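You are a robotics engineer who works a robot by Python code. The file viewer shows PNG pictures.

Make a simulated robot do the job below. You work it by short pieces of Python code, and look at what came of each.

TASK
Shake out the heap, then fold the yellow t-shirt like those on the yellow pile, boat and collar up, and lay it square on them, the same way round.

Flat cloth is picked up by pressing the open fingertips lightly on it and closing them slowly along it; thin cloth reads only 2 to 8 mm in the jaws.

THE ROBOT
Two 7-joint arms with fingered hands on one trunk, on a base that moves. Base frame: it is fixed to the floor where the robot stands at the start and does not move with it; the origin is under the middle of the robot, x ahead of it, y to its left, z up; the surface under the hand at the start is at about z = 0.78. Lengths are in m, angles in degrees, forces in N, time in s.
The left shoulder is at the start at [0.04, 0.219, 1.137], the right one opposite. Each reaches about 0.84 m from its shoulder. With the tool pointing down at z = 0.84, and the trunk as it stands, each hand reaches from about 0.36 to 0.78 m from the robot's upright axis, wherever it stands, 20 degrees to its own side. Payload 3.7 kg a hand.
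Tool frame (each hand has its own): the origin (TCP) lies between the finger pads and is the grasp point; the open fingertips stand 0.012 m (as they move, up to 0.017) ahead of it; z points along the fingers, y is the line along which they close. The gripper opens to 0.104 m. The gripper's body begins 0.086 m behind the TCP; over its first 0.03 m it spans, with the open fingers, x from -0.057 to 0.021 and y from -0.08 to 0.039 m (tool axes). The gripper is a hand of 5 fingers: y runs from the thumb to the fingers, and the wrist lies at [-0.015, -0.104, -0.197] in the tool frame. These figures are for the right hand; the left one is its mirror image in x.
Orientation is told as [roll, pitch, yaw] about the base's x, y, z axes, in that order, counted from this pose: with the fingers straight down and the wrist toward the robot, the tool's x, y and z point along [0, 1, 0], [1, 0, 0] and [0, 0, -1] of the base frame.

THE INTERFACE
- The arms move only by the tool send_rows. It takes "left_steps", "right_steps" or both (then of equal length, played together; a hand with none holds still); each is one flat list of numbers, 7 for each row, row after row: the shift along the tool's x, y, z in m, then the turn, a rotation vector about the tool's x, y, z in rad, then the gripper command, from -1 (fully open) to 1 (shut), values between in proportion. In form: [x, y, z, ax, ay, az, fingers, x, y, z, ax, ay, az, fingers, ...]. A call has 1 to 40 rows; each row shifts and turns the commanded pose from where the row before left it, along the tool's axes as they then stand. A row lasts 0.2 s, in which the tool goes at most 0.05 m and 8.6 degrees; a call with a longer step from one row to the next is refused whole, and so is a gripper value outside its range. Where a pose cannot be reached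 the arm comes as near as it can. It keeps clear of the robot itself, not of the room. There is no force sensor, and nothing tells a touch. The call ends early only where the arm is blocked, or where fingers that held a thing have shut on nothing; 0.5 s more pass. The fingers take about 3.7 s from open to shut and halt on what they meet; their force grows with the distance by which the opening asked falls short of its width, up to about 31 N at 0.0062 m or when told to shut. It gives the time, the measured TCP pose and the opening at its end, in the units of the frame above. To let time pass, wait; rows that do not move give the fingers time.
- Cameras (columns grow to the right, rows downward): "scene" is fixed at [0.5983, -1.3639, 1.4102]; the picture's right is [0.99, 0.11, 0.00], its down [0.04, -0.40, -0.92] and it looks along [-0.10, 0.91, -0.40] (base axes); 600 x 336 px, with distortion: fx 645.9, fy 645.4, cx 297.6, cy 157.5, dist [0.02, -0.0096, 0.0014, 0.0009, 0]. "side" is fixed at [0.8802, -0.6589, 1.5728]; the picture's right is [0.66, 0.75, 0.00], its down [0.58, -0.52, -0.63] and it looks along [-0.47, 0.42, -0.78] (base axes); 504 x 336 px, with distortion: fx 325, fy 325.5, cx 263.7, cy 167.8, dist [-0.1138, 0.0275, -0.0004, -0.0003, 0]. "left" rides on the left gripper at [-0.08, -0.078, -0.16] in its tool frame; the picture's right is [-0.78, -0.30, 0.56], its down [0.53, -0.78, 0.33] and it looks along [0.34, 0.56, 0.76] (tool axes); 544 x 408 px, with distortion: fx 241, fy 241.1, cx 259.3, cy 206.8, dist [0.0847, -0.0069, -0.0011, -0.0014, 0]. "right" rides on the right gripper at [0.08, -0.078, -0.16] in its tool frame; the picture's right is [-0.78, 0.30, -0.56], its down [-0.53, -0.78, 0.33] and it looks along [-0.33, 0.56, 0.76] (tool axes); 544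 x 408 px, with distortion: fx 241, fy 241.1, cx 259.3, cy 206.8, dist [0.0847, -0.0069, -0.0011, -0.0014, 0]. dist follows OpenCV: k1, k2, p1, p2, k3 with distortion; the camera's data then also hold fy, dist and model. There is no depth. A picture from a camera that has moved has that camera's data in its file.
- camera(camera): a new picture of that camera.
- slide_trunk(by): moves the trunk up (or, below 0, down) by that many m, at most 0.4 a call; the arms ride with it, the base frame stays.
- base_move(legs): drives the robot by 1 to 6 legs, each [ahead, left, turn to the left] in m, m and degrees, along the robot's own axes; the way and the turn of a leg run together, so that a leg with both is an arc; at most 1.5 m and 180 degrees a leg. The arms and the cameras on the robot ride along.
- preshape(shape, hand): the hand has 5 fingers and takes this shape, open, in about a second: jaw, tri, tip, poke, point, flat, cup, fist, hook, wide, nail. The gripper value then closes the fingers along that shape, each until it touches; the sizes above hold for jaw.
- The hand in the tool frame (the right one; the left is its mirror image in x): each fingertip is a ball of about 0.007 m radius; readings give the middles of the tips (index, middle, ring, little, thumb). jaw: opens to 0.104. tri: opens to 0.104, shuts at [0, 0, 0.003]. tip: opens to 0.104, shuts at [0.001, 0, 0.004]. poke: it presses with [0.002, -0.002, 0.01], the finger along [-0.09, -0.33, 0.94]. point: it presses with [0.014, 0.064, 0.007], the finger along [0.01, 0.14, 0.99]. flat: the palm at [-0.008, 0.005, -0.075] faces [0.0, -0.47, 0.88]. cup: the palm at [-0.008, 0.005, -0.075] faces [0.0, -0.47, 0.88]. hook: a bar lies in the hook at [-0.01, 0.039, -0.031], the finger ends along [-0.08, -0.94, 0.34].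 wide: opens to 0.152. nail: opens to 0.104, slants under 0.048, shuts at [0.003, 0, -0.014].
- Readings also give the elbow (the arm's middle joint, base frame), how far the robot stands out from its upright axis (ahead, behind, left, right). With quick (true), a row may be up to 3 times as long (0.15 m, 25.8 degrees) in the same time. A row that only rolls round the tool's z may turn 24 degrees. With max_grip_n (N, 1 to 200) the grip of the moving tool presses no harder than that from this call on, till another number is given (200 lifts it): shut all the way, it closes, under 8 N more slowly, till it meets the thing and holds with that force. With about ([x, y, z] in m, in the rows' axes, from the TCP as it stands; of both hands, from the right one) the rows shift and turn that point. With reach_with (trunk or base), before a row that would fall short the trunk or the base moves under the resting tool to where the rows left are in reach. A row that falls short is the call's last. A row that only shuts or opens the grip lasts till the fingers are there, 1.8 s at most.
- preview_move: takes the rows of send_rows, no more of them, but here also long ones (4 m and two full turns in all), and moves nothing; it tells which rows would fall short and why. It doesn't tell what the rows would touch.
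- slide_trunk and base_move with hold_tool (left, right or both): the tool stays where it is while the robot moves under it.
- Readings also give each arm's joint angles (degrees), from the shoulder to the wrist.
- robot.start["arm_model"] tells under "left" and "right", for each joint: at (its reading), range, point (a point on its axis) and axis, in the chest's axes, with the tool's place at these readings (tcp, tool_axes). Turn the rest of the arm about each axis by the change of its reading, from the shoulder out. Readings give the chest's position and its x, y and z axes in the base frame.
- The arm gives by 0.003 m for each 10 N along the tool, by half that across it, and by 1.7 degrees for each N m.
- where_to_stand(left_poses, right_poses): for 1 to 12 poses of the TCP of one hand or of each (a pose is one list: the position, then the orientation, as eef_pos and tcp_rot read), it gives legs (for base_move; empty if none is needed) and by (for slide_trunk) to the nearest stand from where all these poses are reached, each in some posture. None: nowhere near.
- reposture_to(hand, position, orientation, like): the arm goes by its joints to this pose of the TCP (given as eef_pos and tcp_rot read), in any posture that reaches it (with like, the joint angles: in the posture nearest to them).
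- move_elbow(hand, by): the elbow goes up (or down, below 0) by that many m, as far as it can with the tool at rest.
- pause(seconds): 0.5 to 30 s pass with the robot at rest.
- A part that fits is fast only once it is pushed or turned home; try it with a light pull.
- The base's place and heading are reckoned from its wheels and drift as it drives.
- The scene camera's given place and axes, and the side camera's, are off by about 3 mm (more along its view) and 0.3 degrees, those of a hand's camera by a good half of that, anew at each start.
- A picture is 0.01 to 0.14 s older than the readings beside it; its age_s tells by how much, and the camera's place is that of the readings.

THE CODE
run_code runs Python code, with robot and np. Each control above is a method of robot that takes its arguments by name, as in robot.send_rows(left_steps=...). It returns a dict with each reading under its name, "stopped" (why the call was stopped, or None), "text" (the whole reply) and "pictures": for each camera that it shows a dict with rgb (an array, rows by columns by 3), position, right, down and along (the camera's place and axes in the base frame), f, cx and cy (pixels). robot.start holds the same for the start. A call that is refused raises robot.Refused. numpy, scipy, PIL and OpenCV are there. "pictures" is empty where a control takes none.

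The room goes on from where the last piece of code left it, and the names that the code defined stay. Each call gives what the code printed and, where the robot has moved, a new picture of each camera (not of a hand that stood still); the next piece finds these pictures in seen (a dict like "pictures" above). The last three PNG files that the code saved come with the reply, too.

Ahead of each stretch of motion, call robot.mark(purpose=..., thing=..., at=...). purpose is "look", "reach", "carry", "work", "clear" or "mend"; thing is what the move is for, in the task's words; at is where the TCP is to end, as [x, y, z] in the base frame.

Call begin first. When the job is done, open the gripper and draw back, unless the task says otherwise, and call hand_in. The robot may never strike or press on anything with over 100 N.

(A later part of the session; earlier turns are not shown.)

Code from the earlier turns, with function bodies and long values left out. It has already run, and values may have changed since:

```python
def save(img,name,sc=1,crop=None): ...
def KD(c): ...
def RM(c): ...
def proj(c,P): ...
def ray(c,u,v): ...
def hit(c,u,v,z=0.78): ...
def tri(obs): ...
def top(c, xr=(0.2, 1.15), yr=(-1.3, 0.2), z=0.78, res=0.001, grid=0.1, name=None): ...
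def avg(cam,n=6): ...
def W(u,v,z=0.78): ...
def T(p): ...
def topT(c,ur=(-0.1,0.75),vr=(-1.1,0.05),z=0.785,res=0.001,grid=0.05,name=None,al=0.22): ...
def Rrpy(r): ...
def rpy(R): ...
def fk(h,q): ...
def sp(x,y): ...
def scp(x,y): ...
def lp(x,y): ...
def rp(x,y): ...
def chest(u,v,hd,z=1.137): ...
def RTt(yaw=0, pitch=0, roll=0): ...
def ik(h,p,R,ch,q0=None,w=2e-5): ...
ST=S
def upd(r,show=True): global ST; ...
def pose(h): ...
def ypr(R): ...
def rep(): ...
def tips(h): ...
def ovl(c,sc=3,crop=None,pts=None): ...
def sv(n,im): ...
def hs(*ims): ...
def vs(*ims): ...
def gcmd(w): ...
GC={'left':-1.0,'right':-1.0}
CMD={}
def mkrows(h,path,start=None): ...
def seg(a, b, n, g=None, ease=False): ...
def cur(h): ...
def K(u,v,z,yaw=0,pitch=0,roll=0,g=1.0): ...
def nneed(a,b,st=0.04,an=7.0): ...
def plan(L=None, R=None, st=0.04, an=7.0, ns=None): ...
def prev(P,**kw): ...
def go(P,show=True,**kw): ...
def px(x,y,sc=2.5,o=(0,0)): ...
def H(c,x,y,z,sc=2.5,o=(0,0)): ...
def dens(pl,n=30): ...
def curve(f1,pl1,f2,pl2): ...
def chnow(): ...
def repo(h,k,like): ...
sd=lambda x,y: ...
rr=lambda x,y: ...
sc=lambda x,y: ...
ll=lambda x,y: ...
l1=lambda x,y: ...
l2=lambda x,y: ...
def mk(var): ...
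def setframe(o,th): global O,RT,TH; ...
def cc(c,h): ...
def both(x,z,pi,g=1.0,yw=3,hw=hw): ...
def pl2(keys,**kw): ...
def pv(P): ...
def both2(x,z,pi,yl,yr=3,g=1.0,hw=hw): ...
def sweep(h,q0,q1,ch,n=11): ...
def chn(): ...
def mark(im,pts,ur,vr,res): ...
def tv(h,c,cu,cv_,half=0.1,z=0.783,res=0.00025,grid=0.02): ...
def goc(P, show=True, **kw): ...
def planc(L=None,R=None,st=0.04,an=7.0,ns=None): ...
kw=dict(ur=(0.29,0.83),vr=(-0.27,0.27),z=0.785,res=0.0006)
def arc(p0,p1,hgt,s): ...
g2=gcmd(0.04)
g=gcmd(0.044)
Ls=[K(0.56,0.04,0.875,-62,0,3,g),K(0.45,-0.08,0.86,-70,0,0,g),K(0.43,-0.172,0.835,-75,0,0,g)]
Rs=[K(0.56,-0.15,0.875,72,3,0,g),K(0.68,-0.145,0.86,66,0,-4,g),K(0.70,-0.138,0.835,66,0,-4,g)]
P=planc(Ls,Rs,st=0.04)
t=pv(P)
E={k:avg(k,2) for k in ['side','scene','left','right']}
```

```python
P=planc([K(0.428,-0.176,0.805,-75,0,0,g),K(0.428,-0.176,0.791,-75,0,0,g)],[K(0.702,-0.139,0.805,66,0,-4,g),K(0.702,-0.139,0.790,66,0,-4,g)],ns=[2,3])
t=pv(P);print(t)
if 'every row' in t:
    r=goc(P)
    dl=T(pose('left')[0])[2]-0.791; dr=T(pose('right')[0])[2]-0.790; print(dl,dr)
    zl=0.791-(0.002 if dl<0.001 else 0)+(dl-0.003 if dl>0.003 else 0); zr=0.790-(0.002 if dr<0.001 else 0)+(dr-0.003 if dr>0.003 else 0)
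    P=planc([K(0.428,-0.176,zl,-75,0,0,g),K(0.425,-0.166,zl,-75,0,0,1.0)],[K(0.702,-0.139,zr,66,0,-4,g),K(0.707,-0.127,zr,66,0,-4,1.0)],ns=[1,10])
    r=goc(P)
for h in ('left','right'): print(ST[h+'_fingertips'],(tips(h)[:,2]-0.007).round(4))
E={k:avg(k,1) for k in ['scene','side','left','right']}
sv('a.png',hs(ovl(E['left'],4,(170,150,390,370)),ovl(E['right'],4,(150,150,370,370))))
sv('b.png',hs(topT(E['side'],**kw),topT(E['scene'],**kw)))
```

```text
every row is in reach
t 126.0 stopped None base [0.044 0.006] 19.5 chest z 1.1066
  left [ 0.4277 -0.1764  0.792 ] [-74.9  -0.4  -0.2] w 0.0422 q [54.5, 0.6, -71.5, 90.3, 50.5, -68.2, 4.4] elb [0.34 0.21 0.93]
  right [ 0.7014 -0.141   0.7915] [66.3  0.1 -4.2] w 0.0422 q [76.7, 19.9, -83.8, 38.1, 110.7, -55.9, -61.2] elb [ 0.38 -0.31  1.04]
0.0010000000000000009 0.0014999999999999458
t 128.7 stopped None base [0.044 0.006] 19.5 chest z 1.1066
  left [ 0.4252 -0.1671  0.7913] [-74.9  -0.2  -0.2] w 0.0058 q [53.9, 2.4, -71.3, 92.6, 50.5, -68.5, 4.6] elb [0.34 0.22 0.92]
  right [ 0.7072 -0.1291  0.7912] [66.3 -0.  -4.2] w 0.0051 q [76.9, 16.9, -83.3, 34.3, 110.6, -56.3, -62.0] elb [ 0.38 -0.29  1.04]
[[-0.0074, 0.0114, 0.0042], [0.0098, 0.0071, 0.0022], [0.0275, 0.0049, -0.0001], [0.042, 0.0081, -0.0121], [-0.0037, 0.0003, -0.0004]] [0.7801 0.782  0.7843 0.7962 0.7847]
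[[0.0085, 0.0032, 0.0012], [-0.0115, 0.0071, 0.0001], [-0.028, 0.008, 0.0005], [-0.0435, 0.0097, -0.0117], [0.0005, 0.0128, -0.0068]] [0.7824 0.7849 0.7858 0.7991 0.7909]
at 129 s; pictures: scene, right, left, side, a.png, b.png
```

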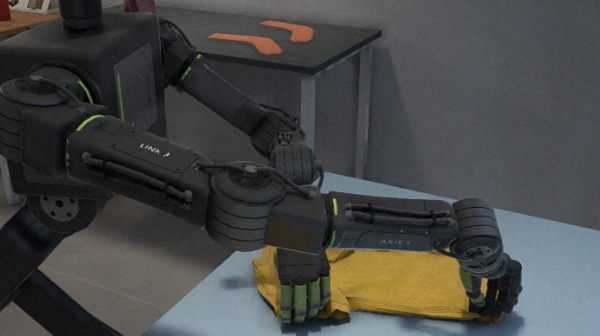

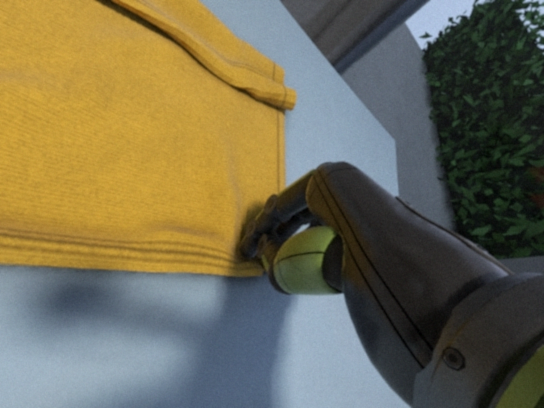

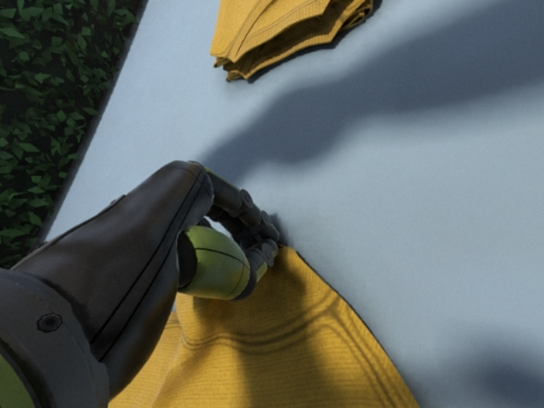

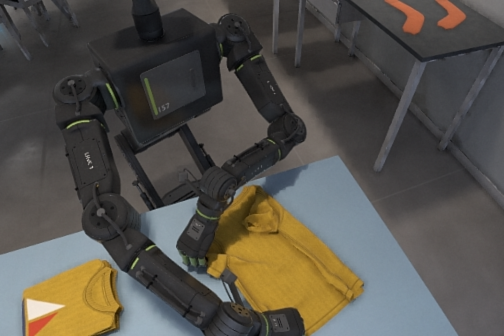

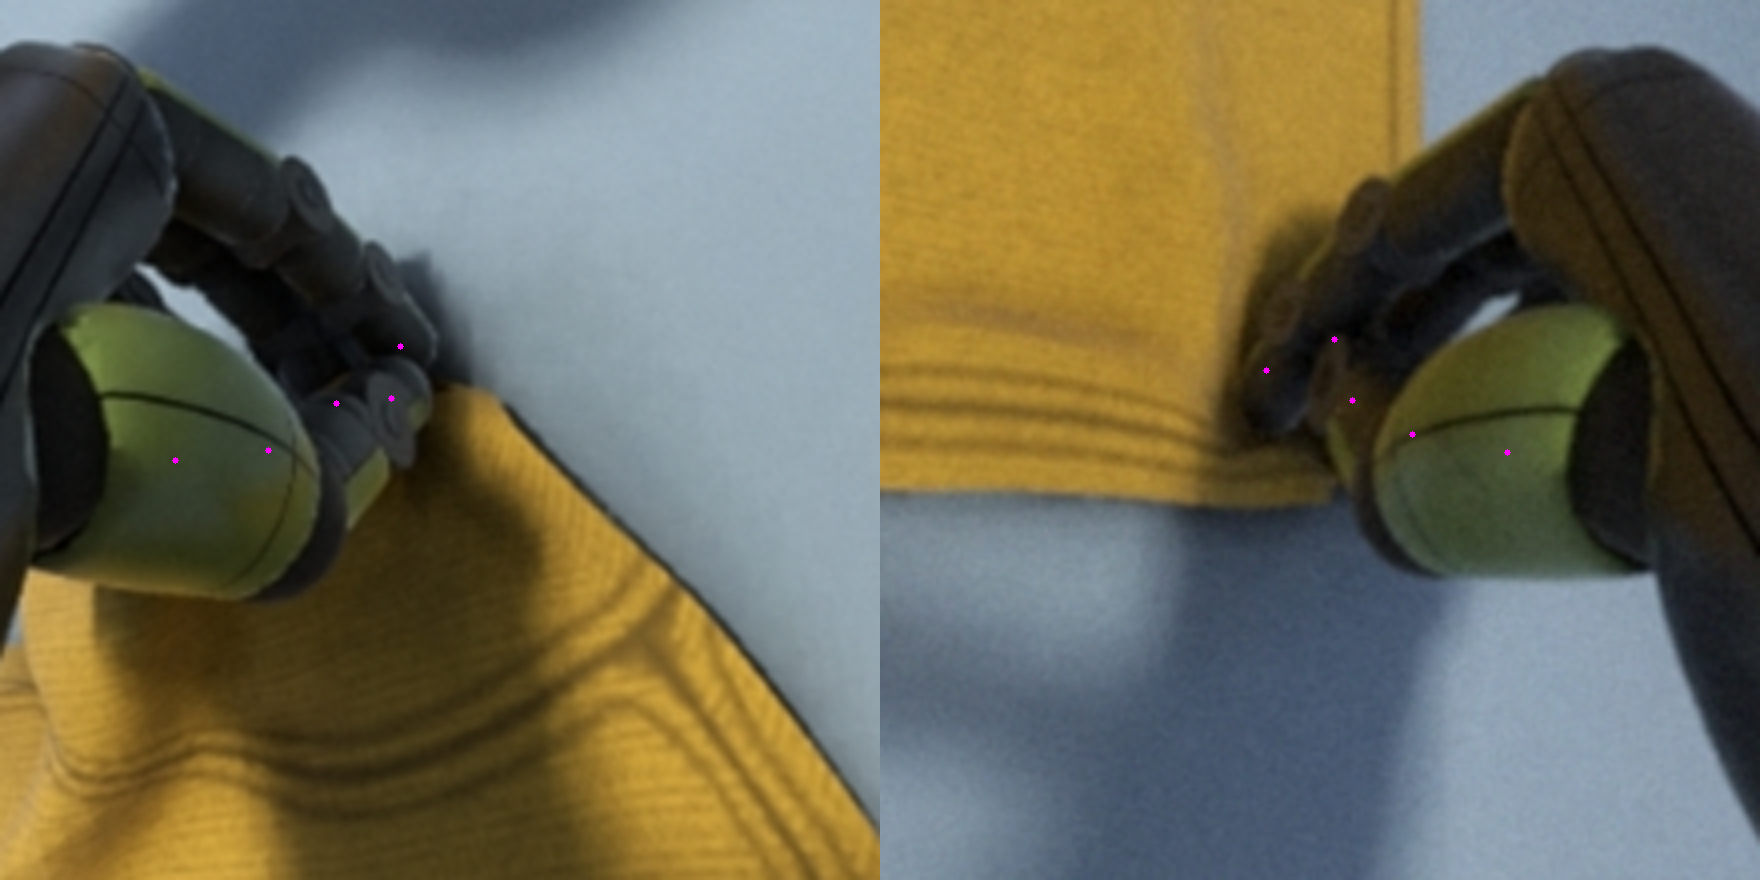

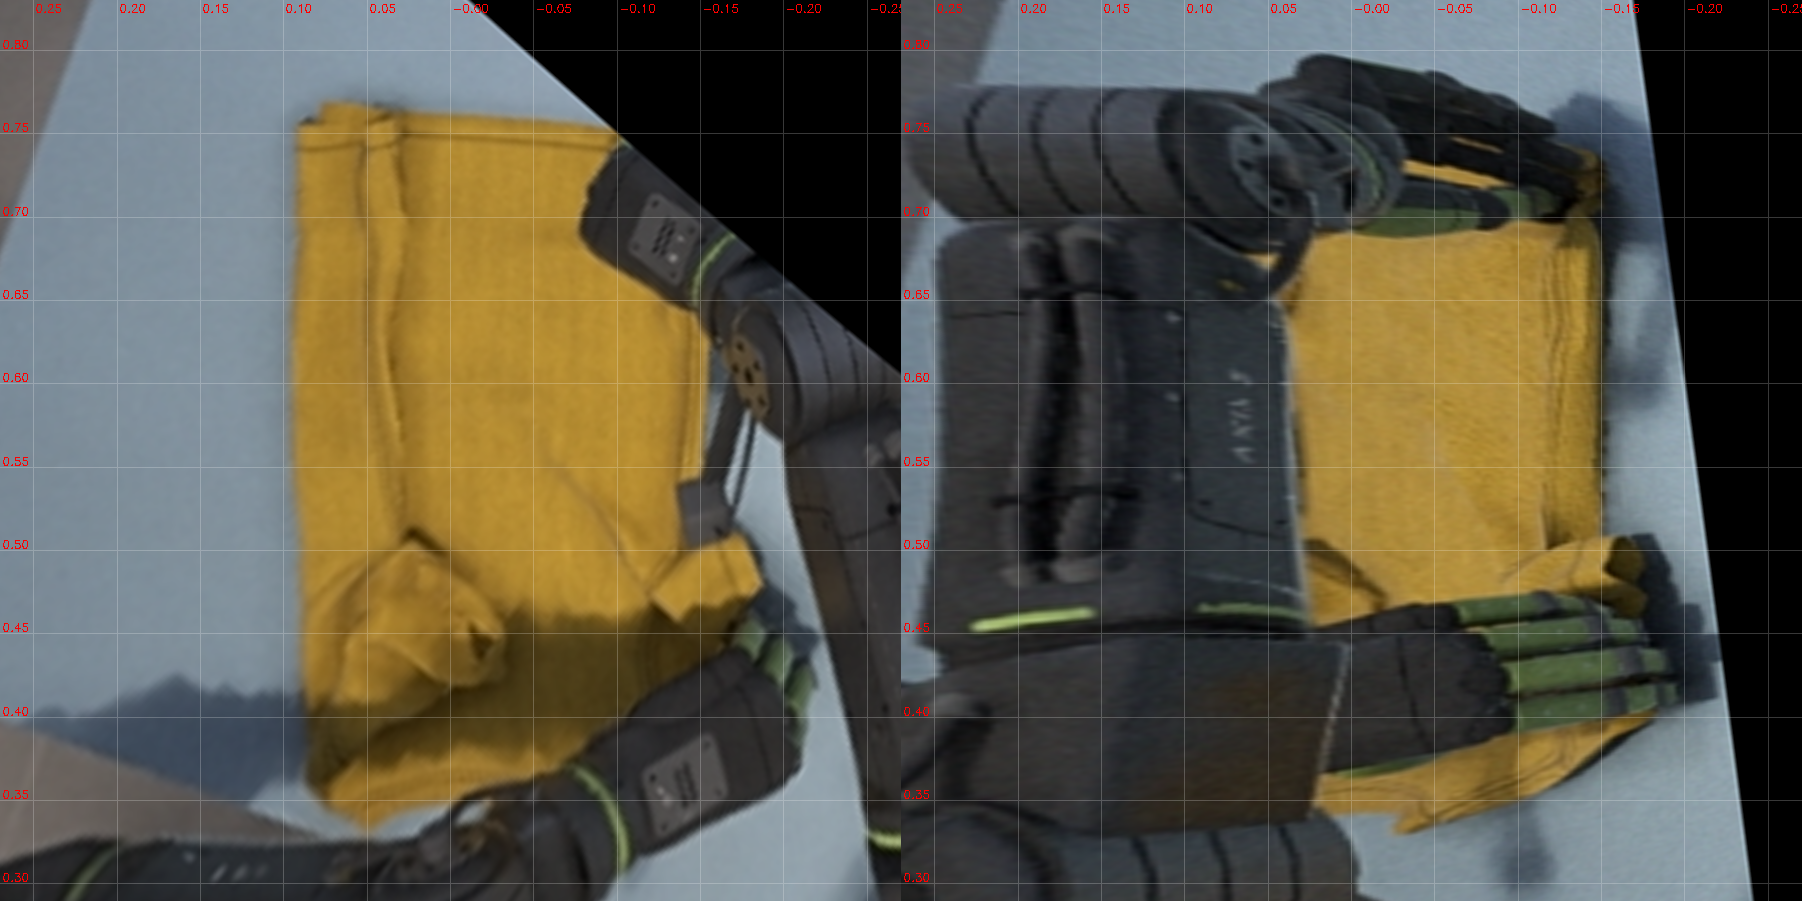

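```python
robot.mark(purpose='work',thing='fold the right side of the yellow t-shirt in',at=W(0.707,-0.015,0.80).tolist())
P=planc([K(0.425,-0.160,0.82,-77,1,0)],[K(0.707,-0.122,0.812,66,0,-4)],ns=[3])
r=goc(P)
for h in ('left','right'): print(ST[h+'_fingertips'])
E={k:avg(k,1) for k in ['scene','side','left','right']}
sv('a.png',hs(ovl(E['left'],4,(170,150,390,370)),ovl(E['right'],4,(150,150,370,370))))
sv('b.png',ovl(E['scene'],6,(240,230,540,336)))
```

```text
t 129.7 stopped stopped in row 2 (right hand): the held thing left the tool; the commanded pose is now the measured one base [0.044 0.006] 19.5 chest z 1.1063
  left [ 0.4246 -0.1629  0.8064] [-76.2   0.2   0.1] w 0.0038 q [55.1, 3.1, -70.4, 94.5, 52.2, -69.8, 3.9] elb [0.35 0.22 0.93]
  right [ 0.7067 -0.127   0.8029] [66.3 -0.1 -4.2] w 0.0 q [77.9, 17.7, -83.4, 36.4, 109.8, -56.7, -59.9] elb [ 0.38 -0.29  1.04]
[[-0.0073, 0.012, 0.0053], [0.0098, 0.0071, 0.0022], [0.0279, 0.004, -0.0003], [0.0427, 0.0066, -0.0119], [-0.0037, 0.0003, -0.0004]]
[[0.0084, 0.007, 0.0044], [-0.0126, 0.0039, 0.0062], [-0.0279, -0.0001, 0.0005], [-0.0427, 0.0021, -0.0115], [-0.0011, 0.0107, -0.0021]]
at 130 s; pictures: scene, right, left, side, a.png, b.png
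```

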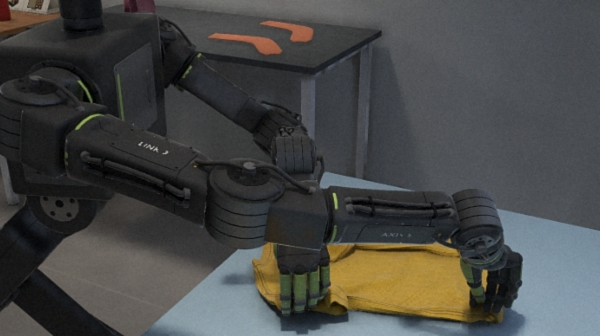

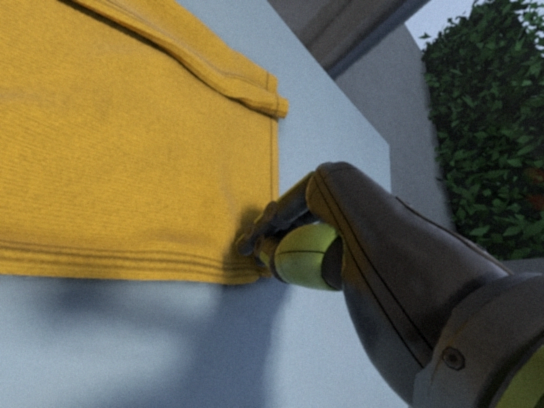

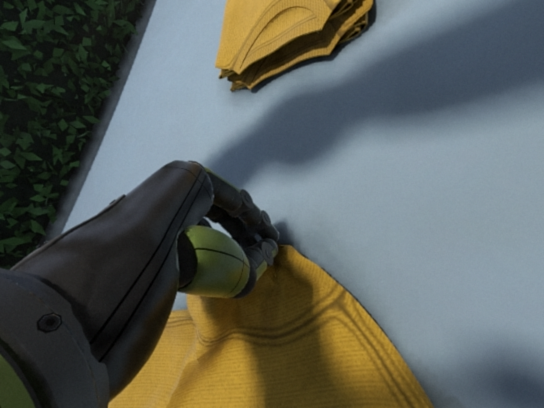

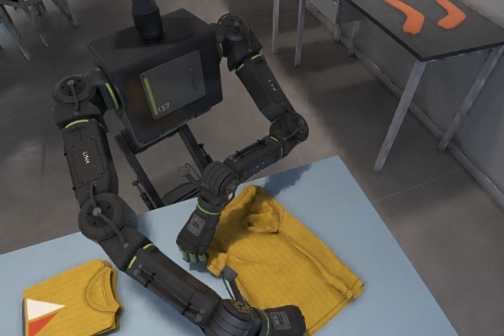

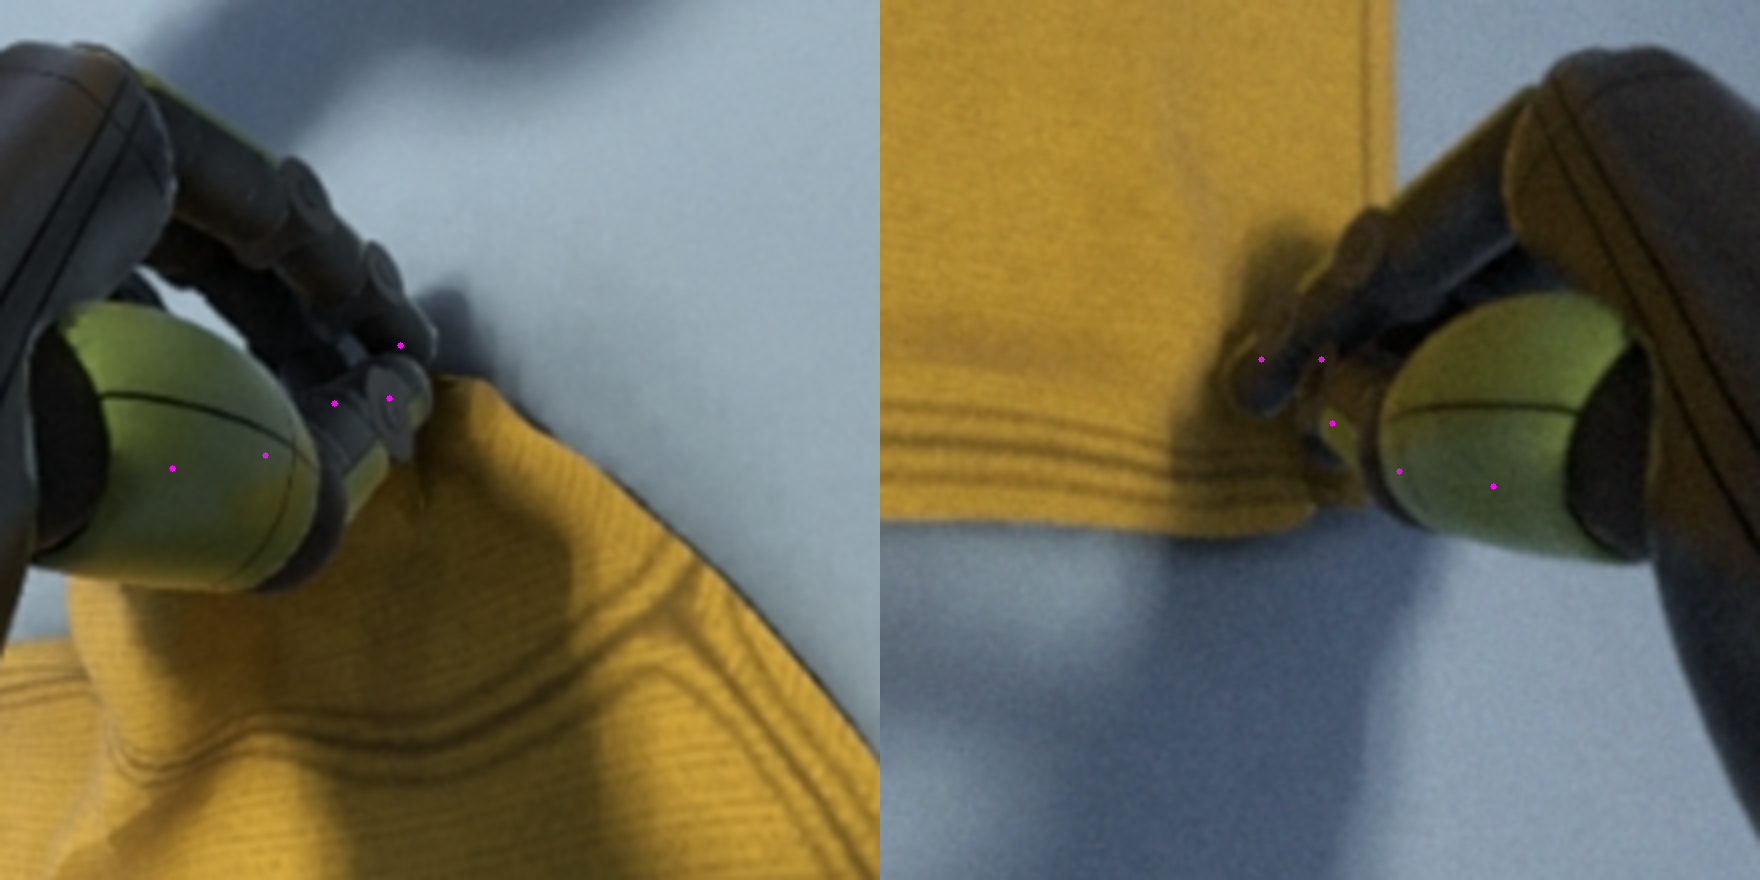

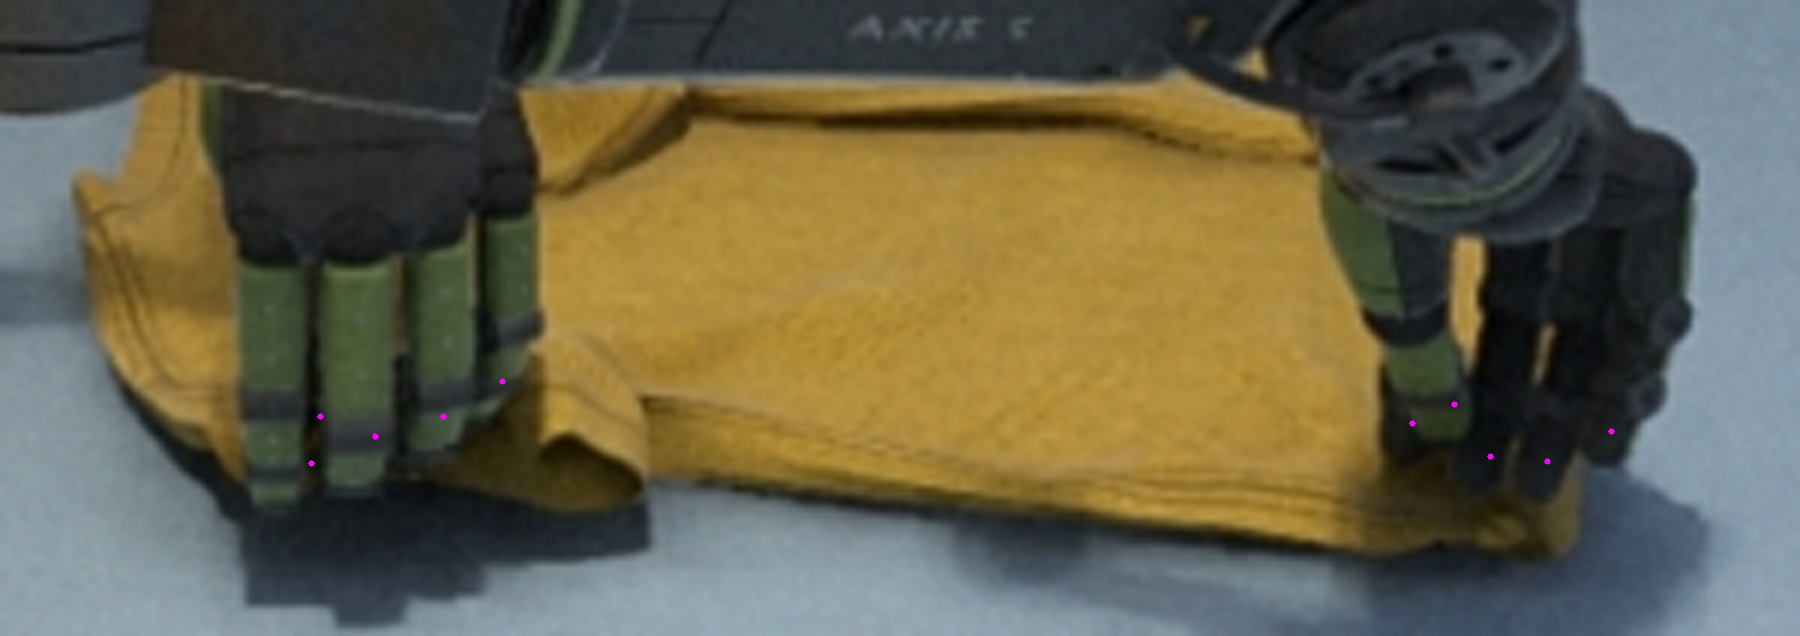

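```python
def sync():
    for h in ('left','right'): CMD[h]=(*pose(h),GC[h])
sync()
sv('b.png',tv('right',E['right'],0.69,-0.12))
g=gcmd(0.046)
robot.mark(purpose='mend',thing='right hem corner of the yellow t-shirt: the pinch missed',at=W(0.695,-0.143,0.79).tolist())
r=goc(planc(None,[K(0.70,-0.14,0.812,70,4,-3,g),K(0.693,-0.144,0.808,70,4,-3,g)],ns=[4,4]))
E['right']=avg('right',1)
sv('a.png',tv('right',E['right'],0.69,-0.12))
```

```text
t 132.1 stopped None base [0.044 0.006] 19.5 chest z 1.1063
  left [ 0.4249 -0.1631  0.8062] [-76.2   0.1   0.1] w 0.0003 q [55.1, 3.1, -70.4, 94.5, 52.3, -69.7, 3.8] elb [0.35 0.22 0.93]
  right [ 0.6929 -0.144   0.8078] [69.9  3.8 -3.2] w 0.0467 q [75.9, 23.2, -79.5, 41.6, 112.6, -58.7, -65.2] elb [ 0.37 -0.32  1.04]
at 132 s; pictures: scene, right, side, b.png, a.png
```

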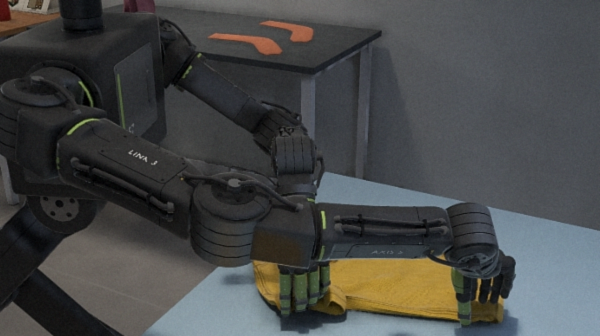

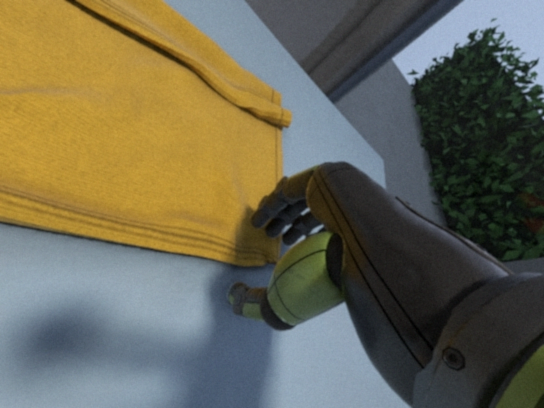

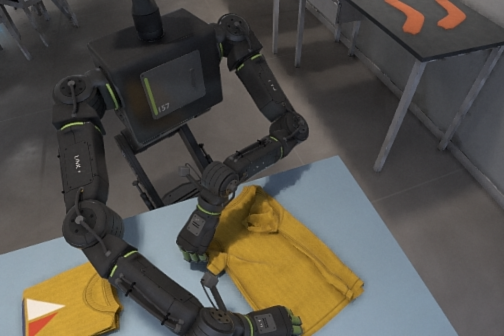

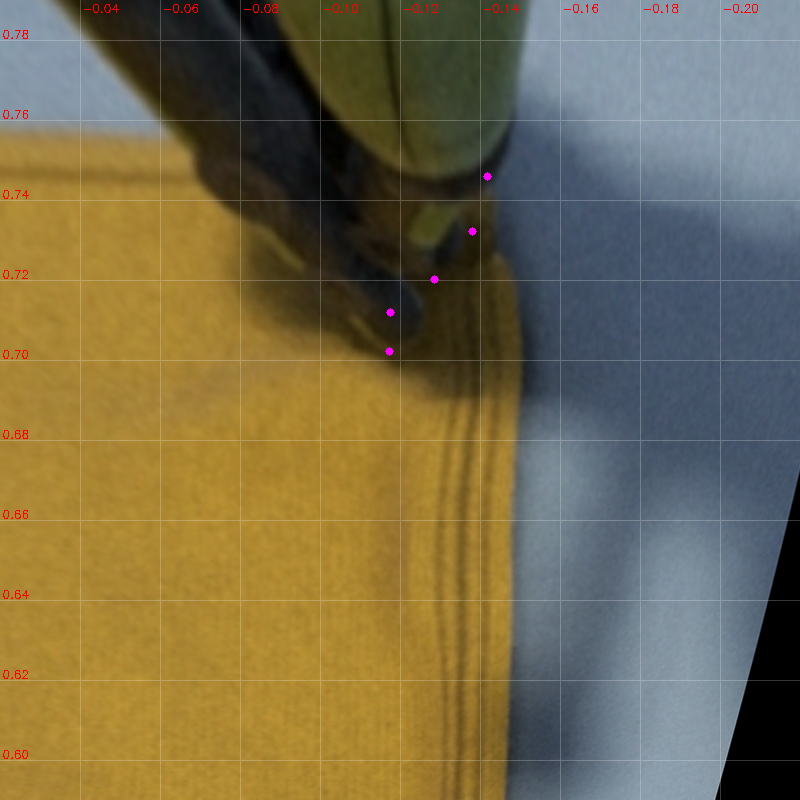

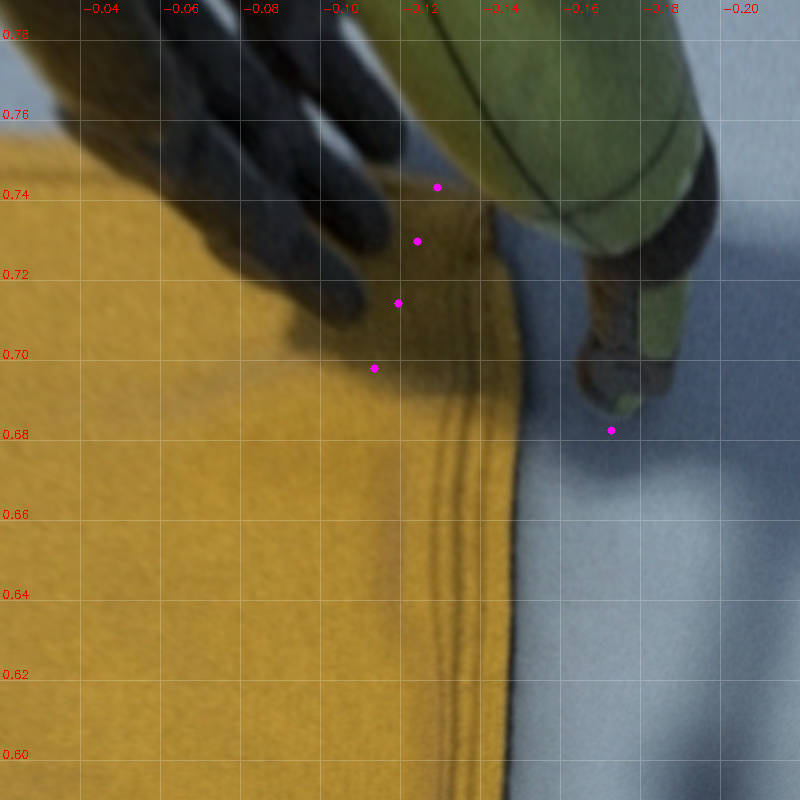

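```python
E={k:avg(k,2) for k in ['scene','left']}
print(ST['left_fingertips'])
sv('a.png',hs(ovl(E['left'],4,(170,150,390,370)),ovl(E['scene'],8,(245,250,365,336))))
```

```text
[[-0.0077, 0.0127, 0.0062], [0.0126, 0.0049, 0.002], [0.0276, 0.002, 0.0006], [0.0428, 0.0043, -0.0117], [-0.0028, 0.0028, -0.0008]]
at 133 s; pictures: a.png
```

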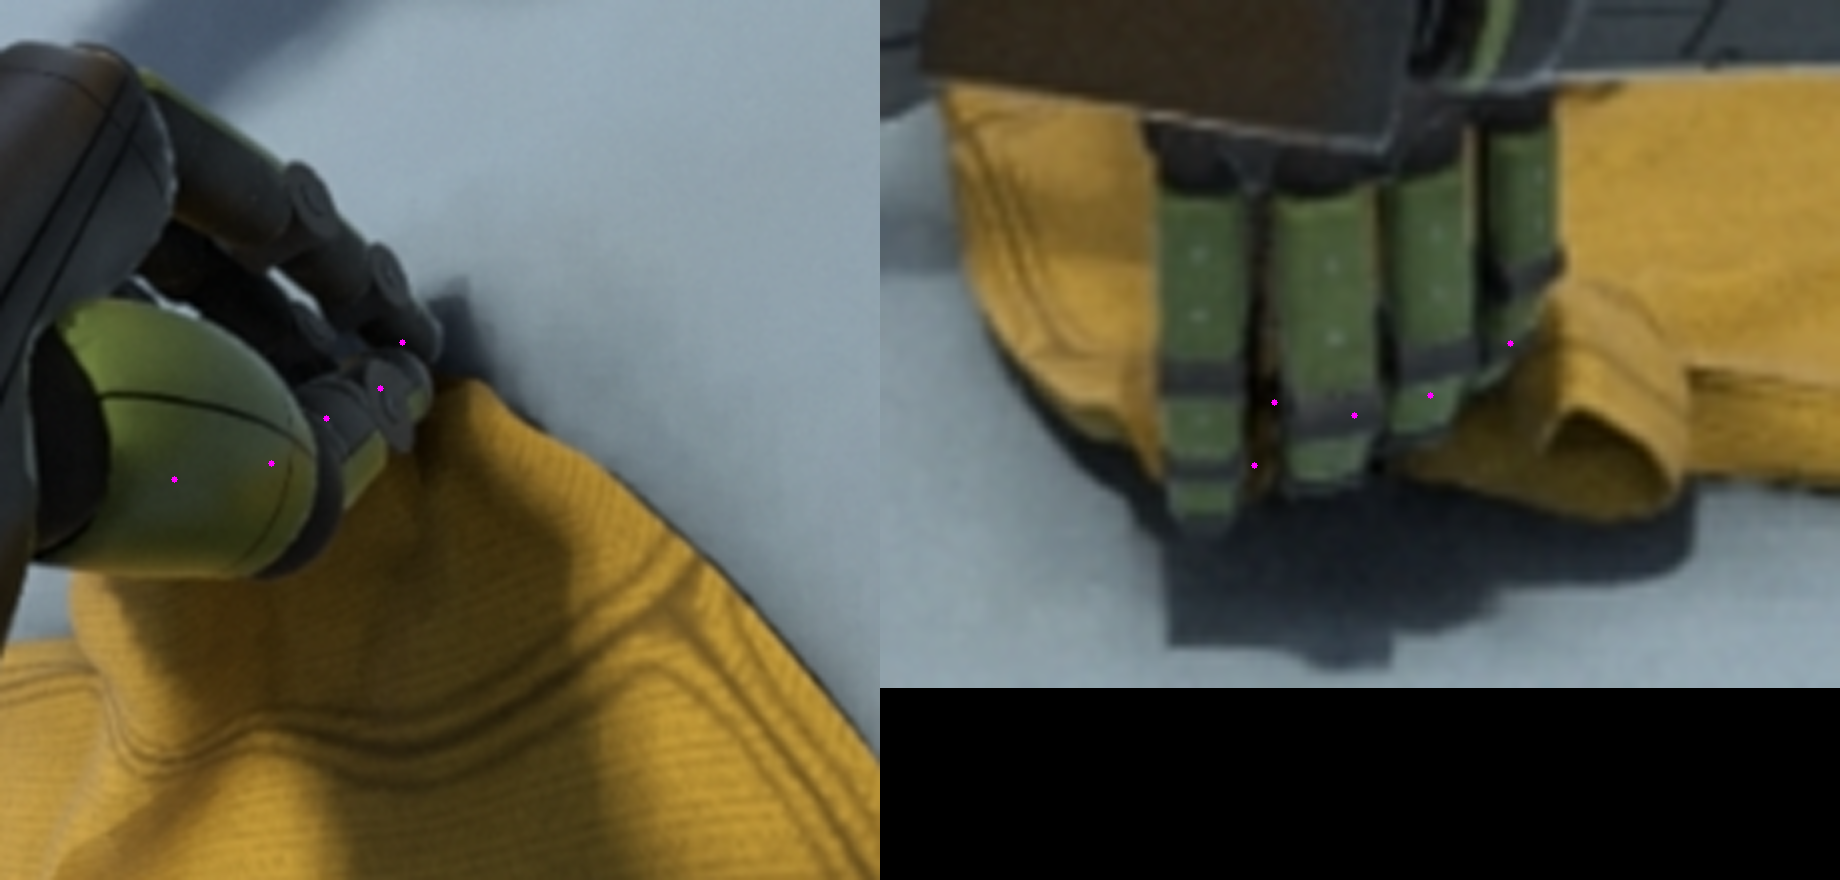

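```python
r=goc(planc(None,[K(0.694,-0.147,0.795,70,4,-3,g),K(0.694,-0.147,0.7875,70,4,-3,g)],ns=[2,2]))
print(ST['right_fingertips'],(tips('right')[:,2]-0.007).round(4))
r=goc(planc(None,[K(0.696,-0.141,0.7875,70,4,-3,1.0)],ns=[11]))
print(ST['right_fingertips'],(tips('right')[:,2]-0.007).round(4))
E={k:avg(k,1) for k in ['scene','side','left','right']}
sv('a.png',hs(ovl(E['left'],4,(170,150,390,370)),ovl(E['right'],4,(150,150,370,370))))
sv('b.png',hs(topT(E['side'],**kw),ovl(E['scene'],6,(400,230,540,336))))
```

```text
t 134.2 stopped None base [0.044 0.006] 19.5 chest z 1.1065
  left [ 0.4246 -0.163   0.8062] [-76.2   0.1   0.1] w 0.0003 q [55.1, 3.1, -70.4, 94.3, 52.3, -69.7, 3.7] elb [0.35 0.22 0.93]
  right [ 0.6942 -0.1473  0.792 ] [69.9  3.7 -3.2] w 0.0474 q [74.4, 21.5, -78.4, 37.5, 112.8, -58.9, -68.4] elb [ 0.37 -0.32  1.03]
[[0.0061, 0.0301, 0.0037], [-0.0113, 0.0301, 0.0042], [-0.0279, 0.0313, 0.0], [-0.043, 0.0322, -0.0126], [-0.0009, -0.031, 0.0031]] [0.7829 0.7834 0.7886 0.802  0.78  ]
t 139.3 stopped None base [0.044 0.006] 19.5 chest z 1.1066
  left [ 0.4248 -0.163   0.8062] [-76.2   0.1   0.1] w 0.0003 q [55.1, 3.1, -70.4, 94.4, 52.3, -69.7, 3.8] elb [0.35 0.22 0.93]
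  right [ 0.6964 -0.1406  0.7899] [69.9  4.1 -3.1] w 0.0038 q [74.2, 20.5, -78.1, 36.5, 112.8, -58.7, -68.7] elb [ 0.37 -0.31  1.03]
[[0.014, 0.0068, 0.0033], [-0.0116, 0.0082, 0.003], [-0.0283, 0.0047, 0.0008], [-0.0434, 0.0071, -0.0116], [0.0014, 0.0029, -0.0025]] [0.7793 0.7811 0.784  0.7973 0.7855]
at 140 s; pictures: scene, right, side, a.png, b.png
```

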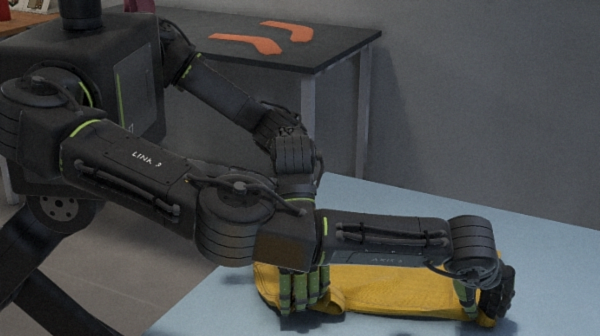

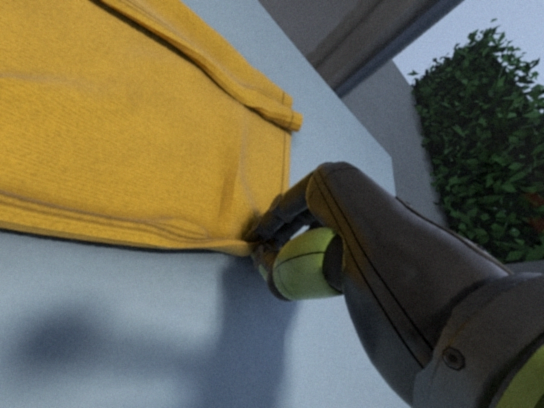

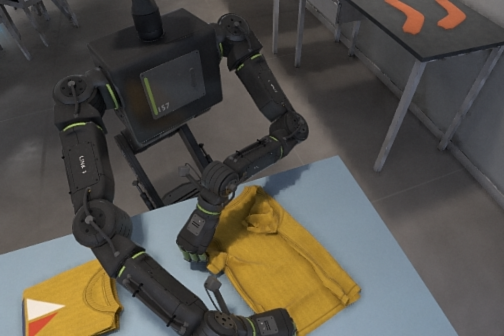

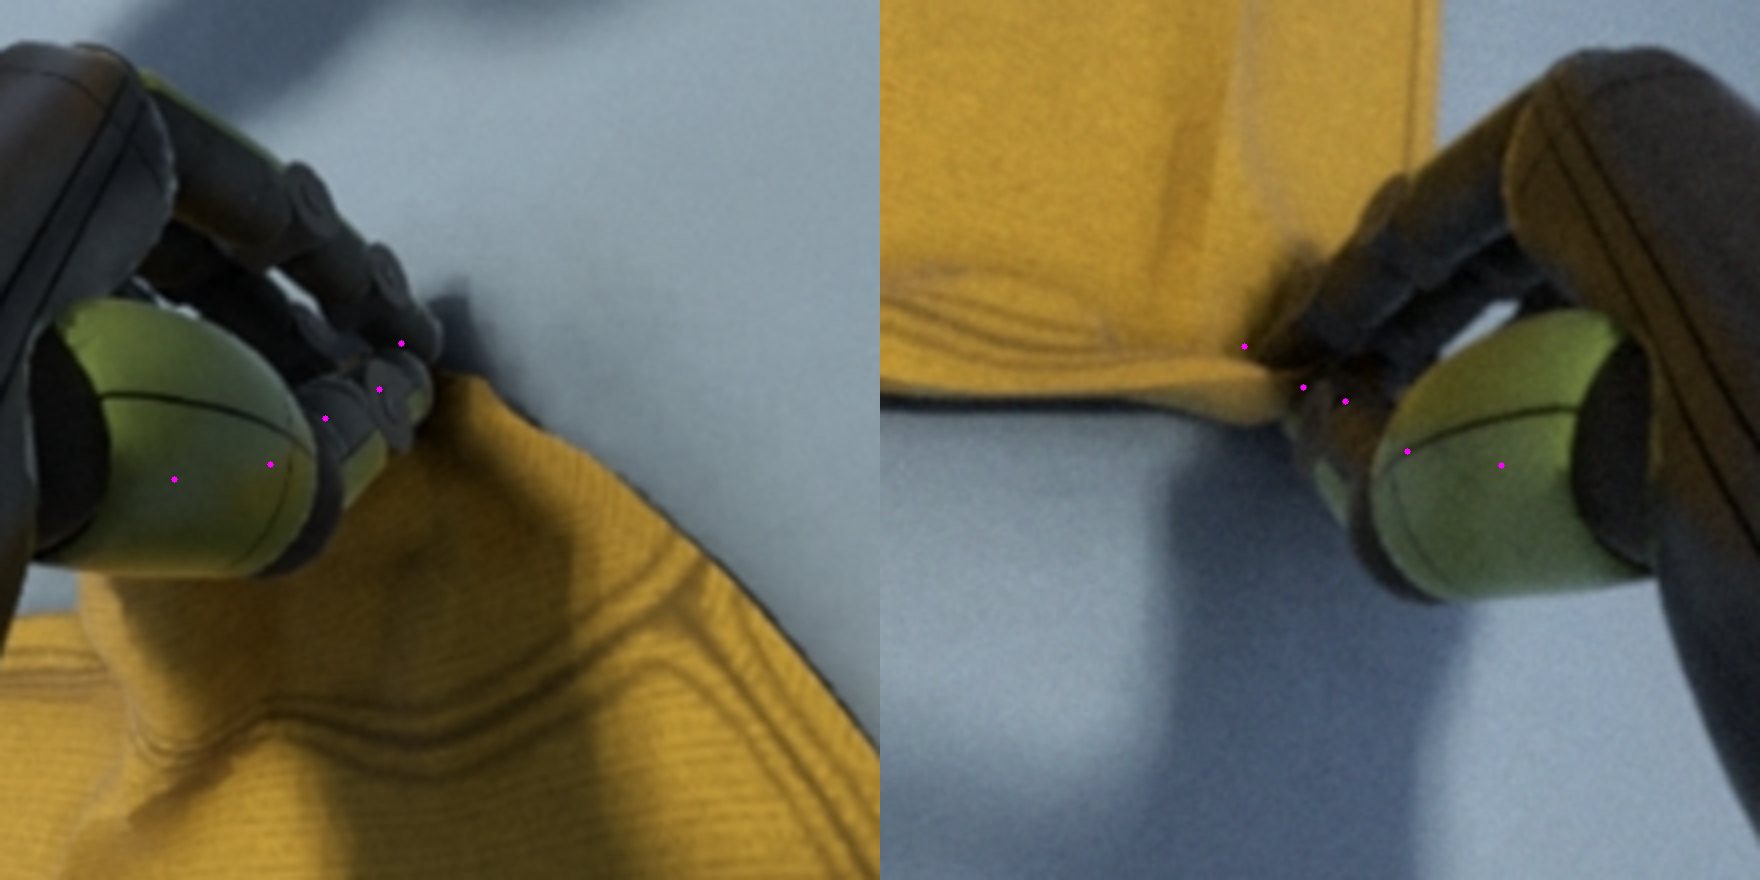

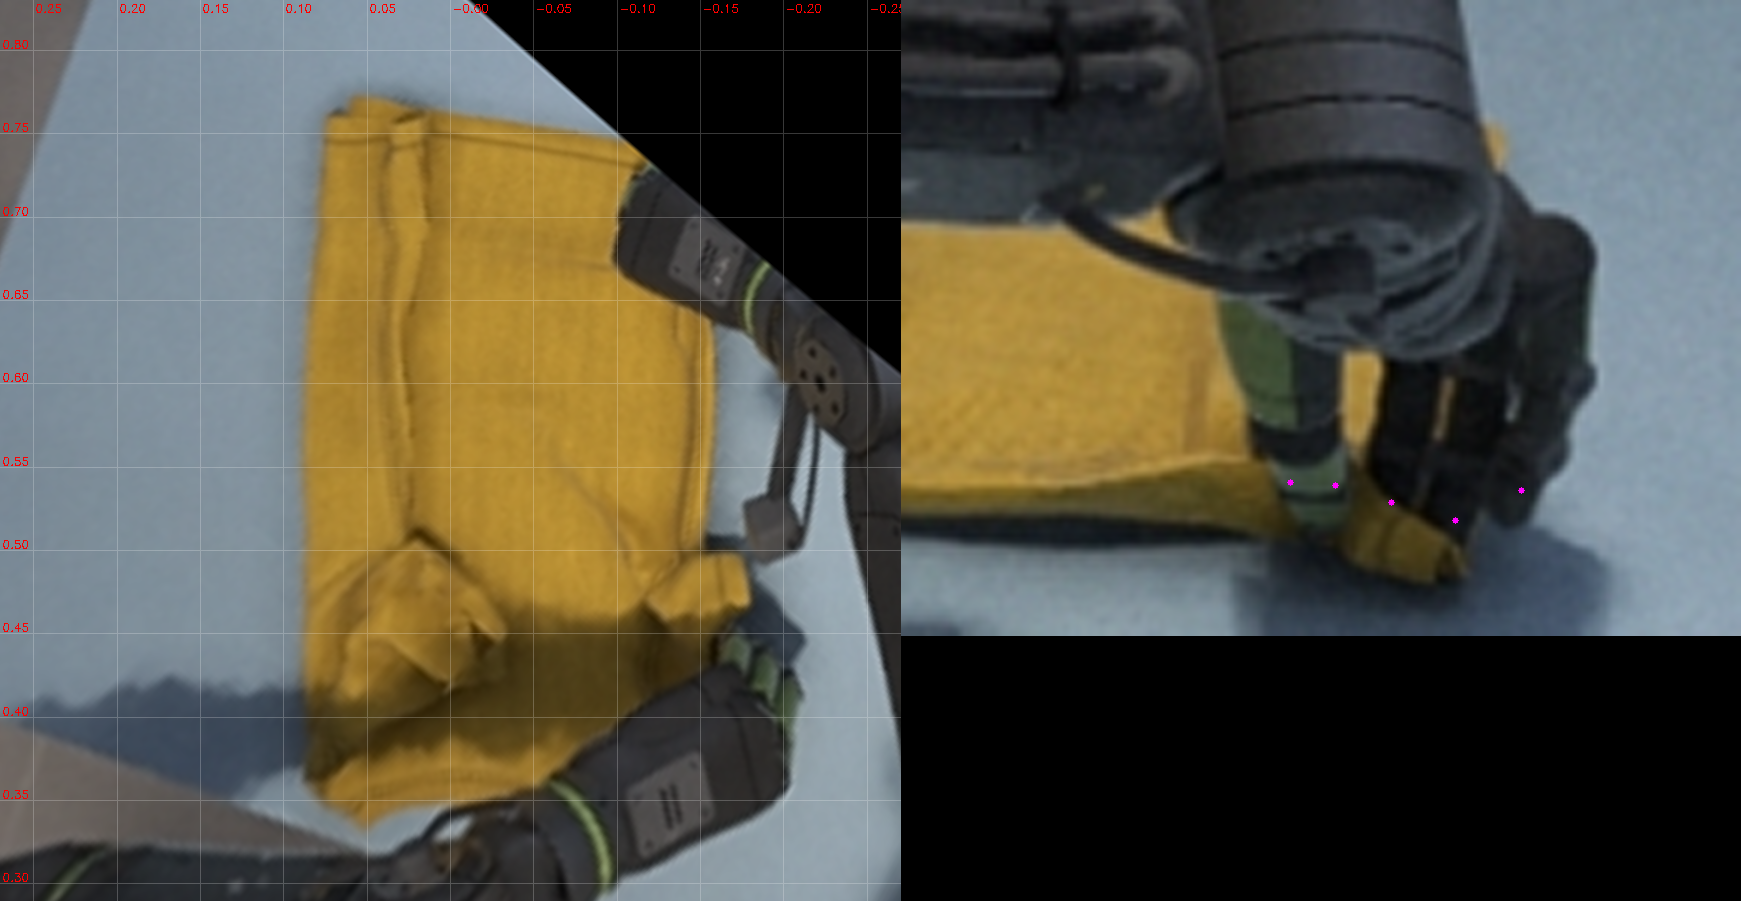

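```python
N=12;Ls=[];Rs=[]
for i in range(1,N+1):
    s=i/N; s2=0.08+0.92*s
    Ls.append(K(*arc((0.425,-0.168,0.792),(0.425,-0.010,0.808),0.062,s2),-76-18*s,14*s,0))
    Rs.append(K(*arc((0.696,-0.141,0.789),(0.708,-0.040,0.801),0.042,s),70,4-8*s,-3-5*s))
P=planc(Ls,Rs,ns=[1]*N)
t=pv(P);print(t)
if 'every row' in t:
    robot.mark(purpose='work',thing='fold the right side of the yellow t-shirt in',at=Rs[-1][0].tolist())
    r=goc(P)
    if r['stopped']: sync()
E={k:avg(k,1) for k in ['scene','side','left','right']}
sv('a.png',hs(topT(E['side'],**kw),topT(E['scene'],**kw)))
sv('b.png',hs(tv('left',E['left'],0.42,-0.02,0.12,0.79,0.0003),tv('right',E['right'],0.66,-0.02,0.12,0.788,0.0003)))
```

```text
every row is in reach
t 143.7 stopped None base [0.044 0.006] 19.5 chest z 1.1066
  left [ 0.4245 -0.0093  0.8084] [-93.9  13.8   0. ] w 0.0 q [44.2, 31.6, -56.0, 106.6, 84.4, -62.8, -38.8] elb [0.28 0.37 0.91]
  right [ 0.7082 -0.0395  0.8018] [70.  -3.8 -8.1] w 0.0013 q [79.3, 5.7, -86.2, 31.3, 103.9, -54.7, -55.7] elb [ 0.39 -0.23  1.05]
at 144 s; pictures: scene, right, left, side, a.png, b.png
```

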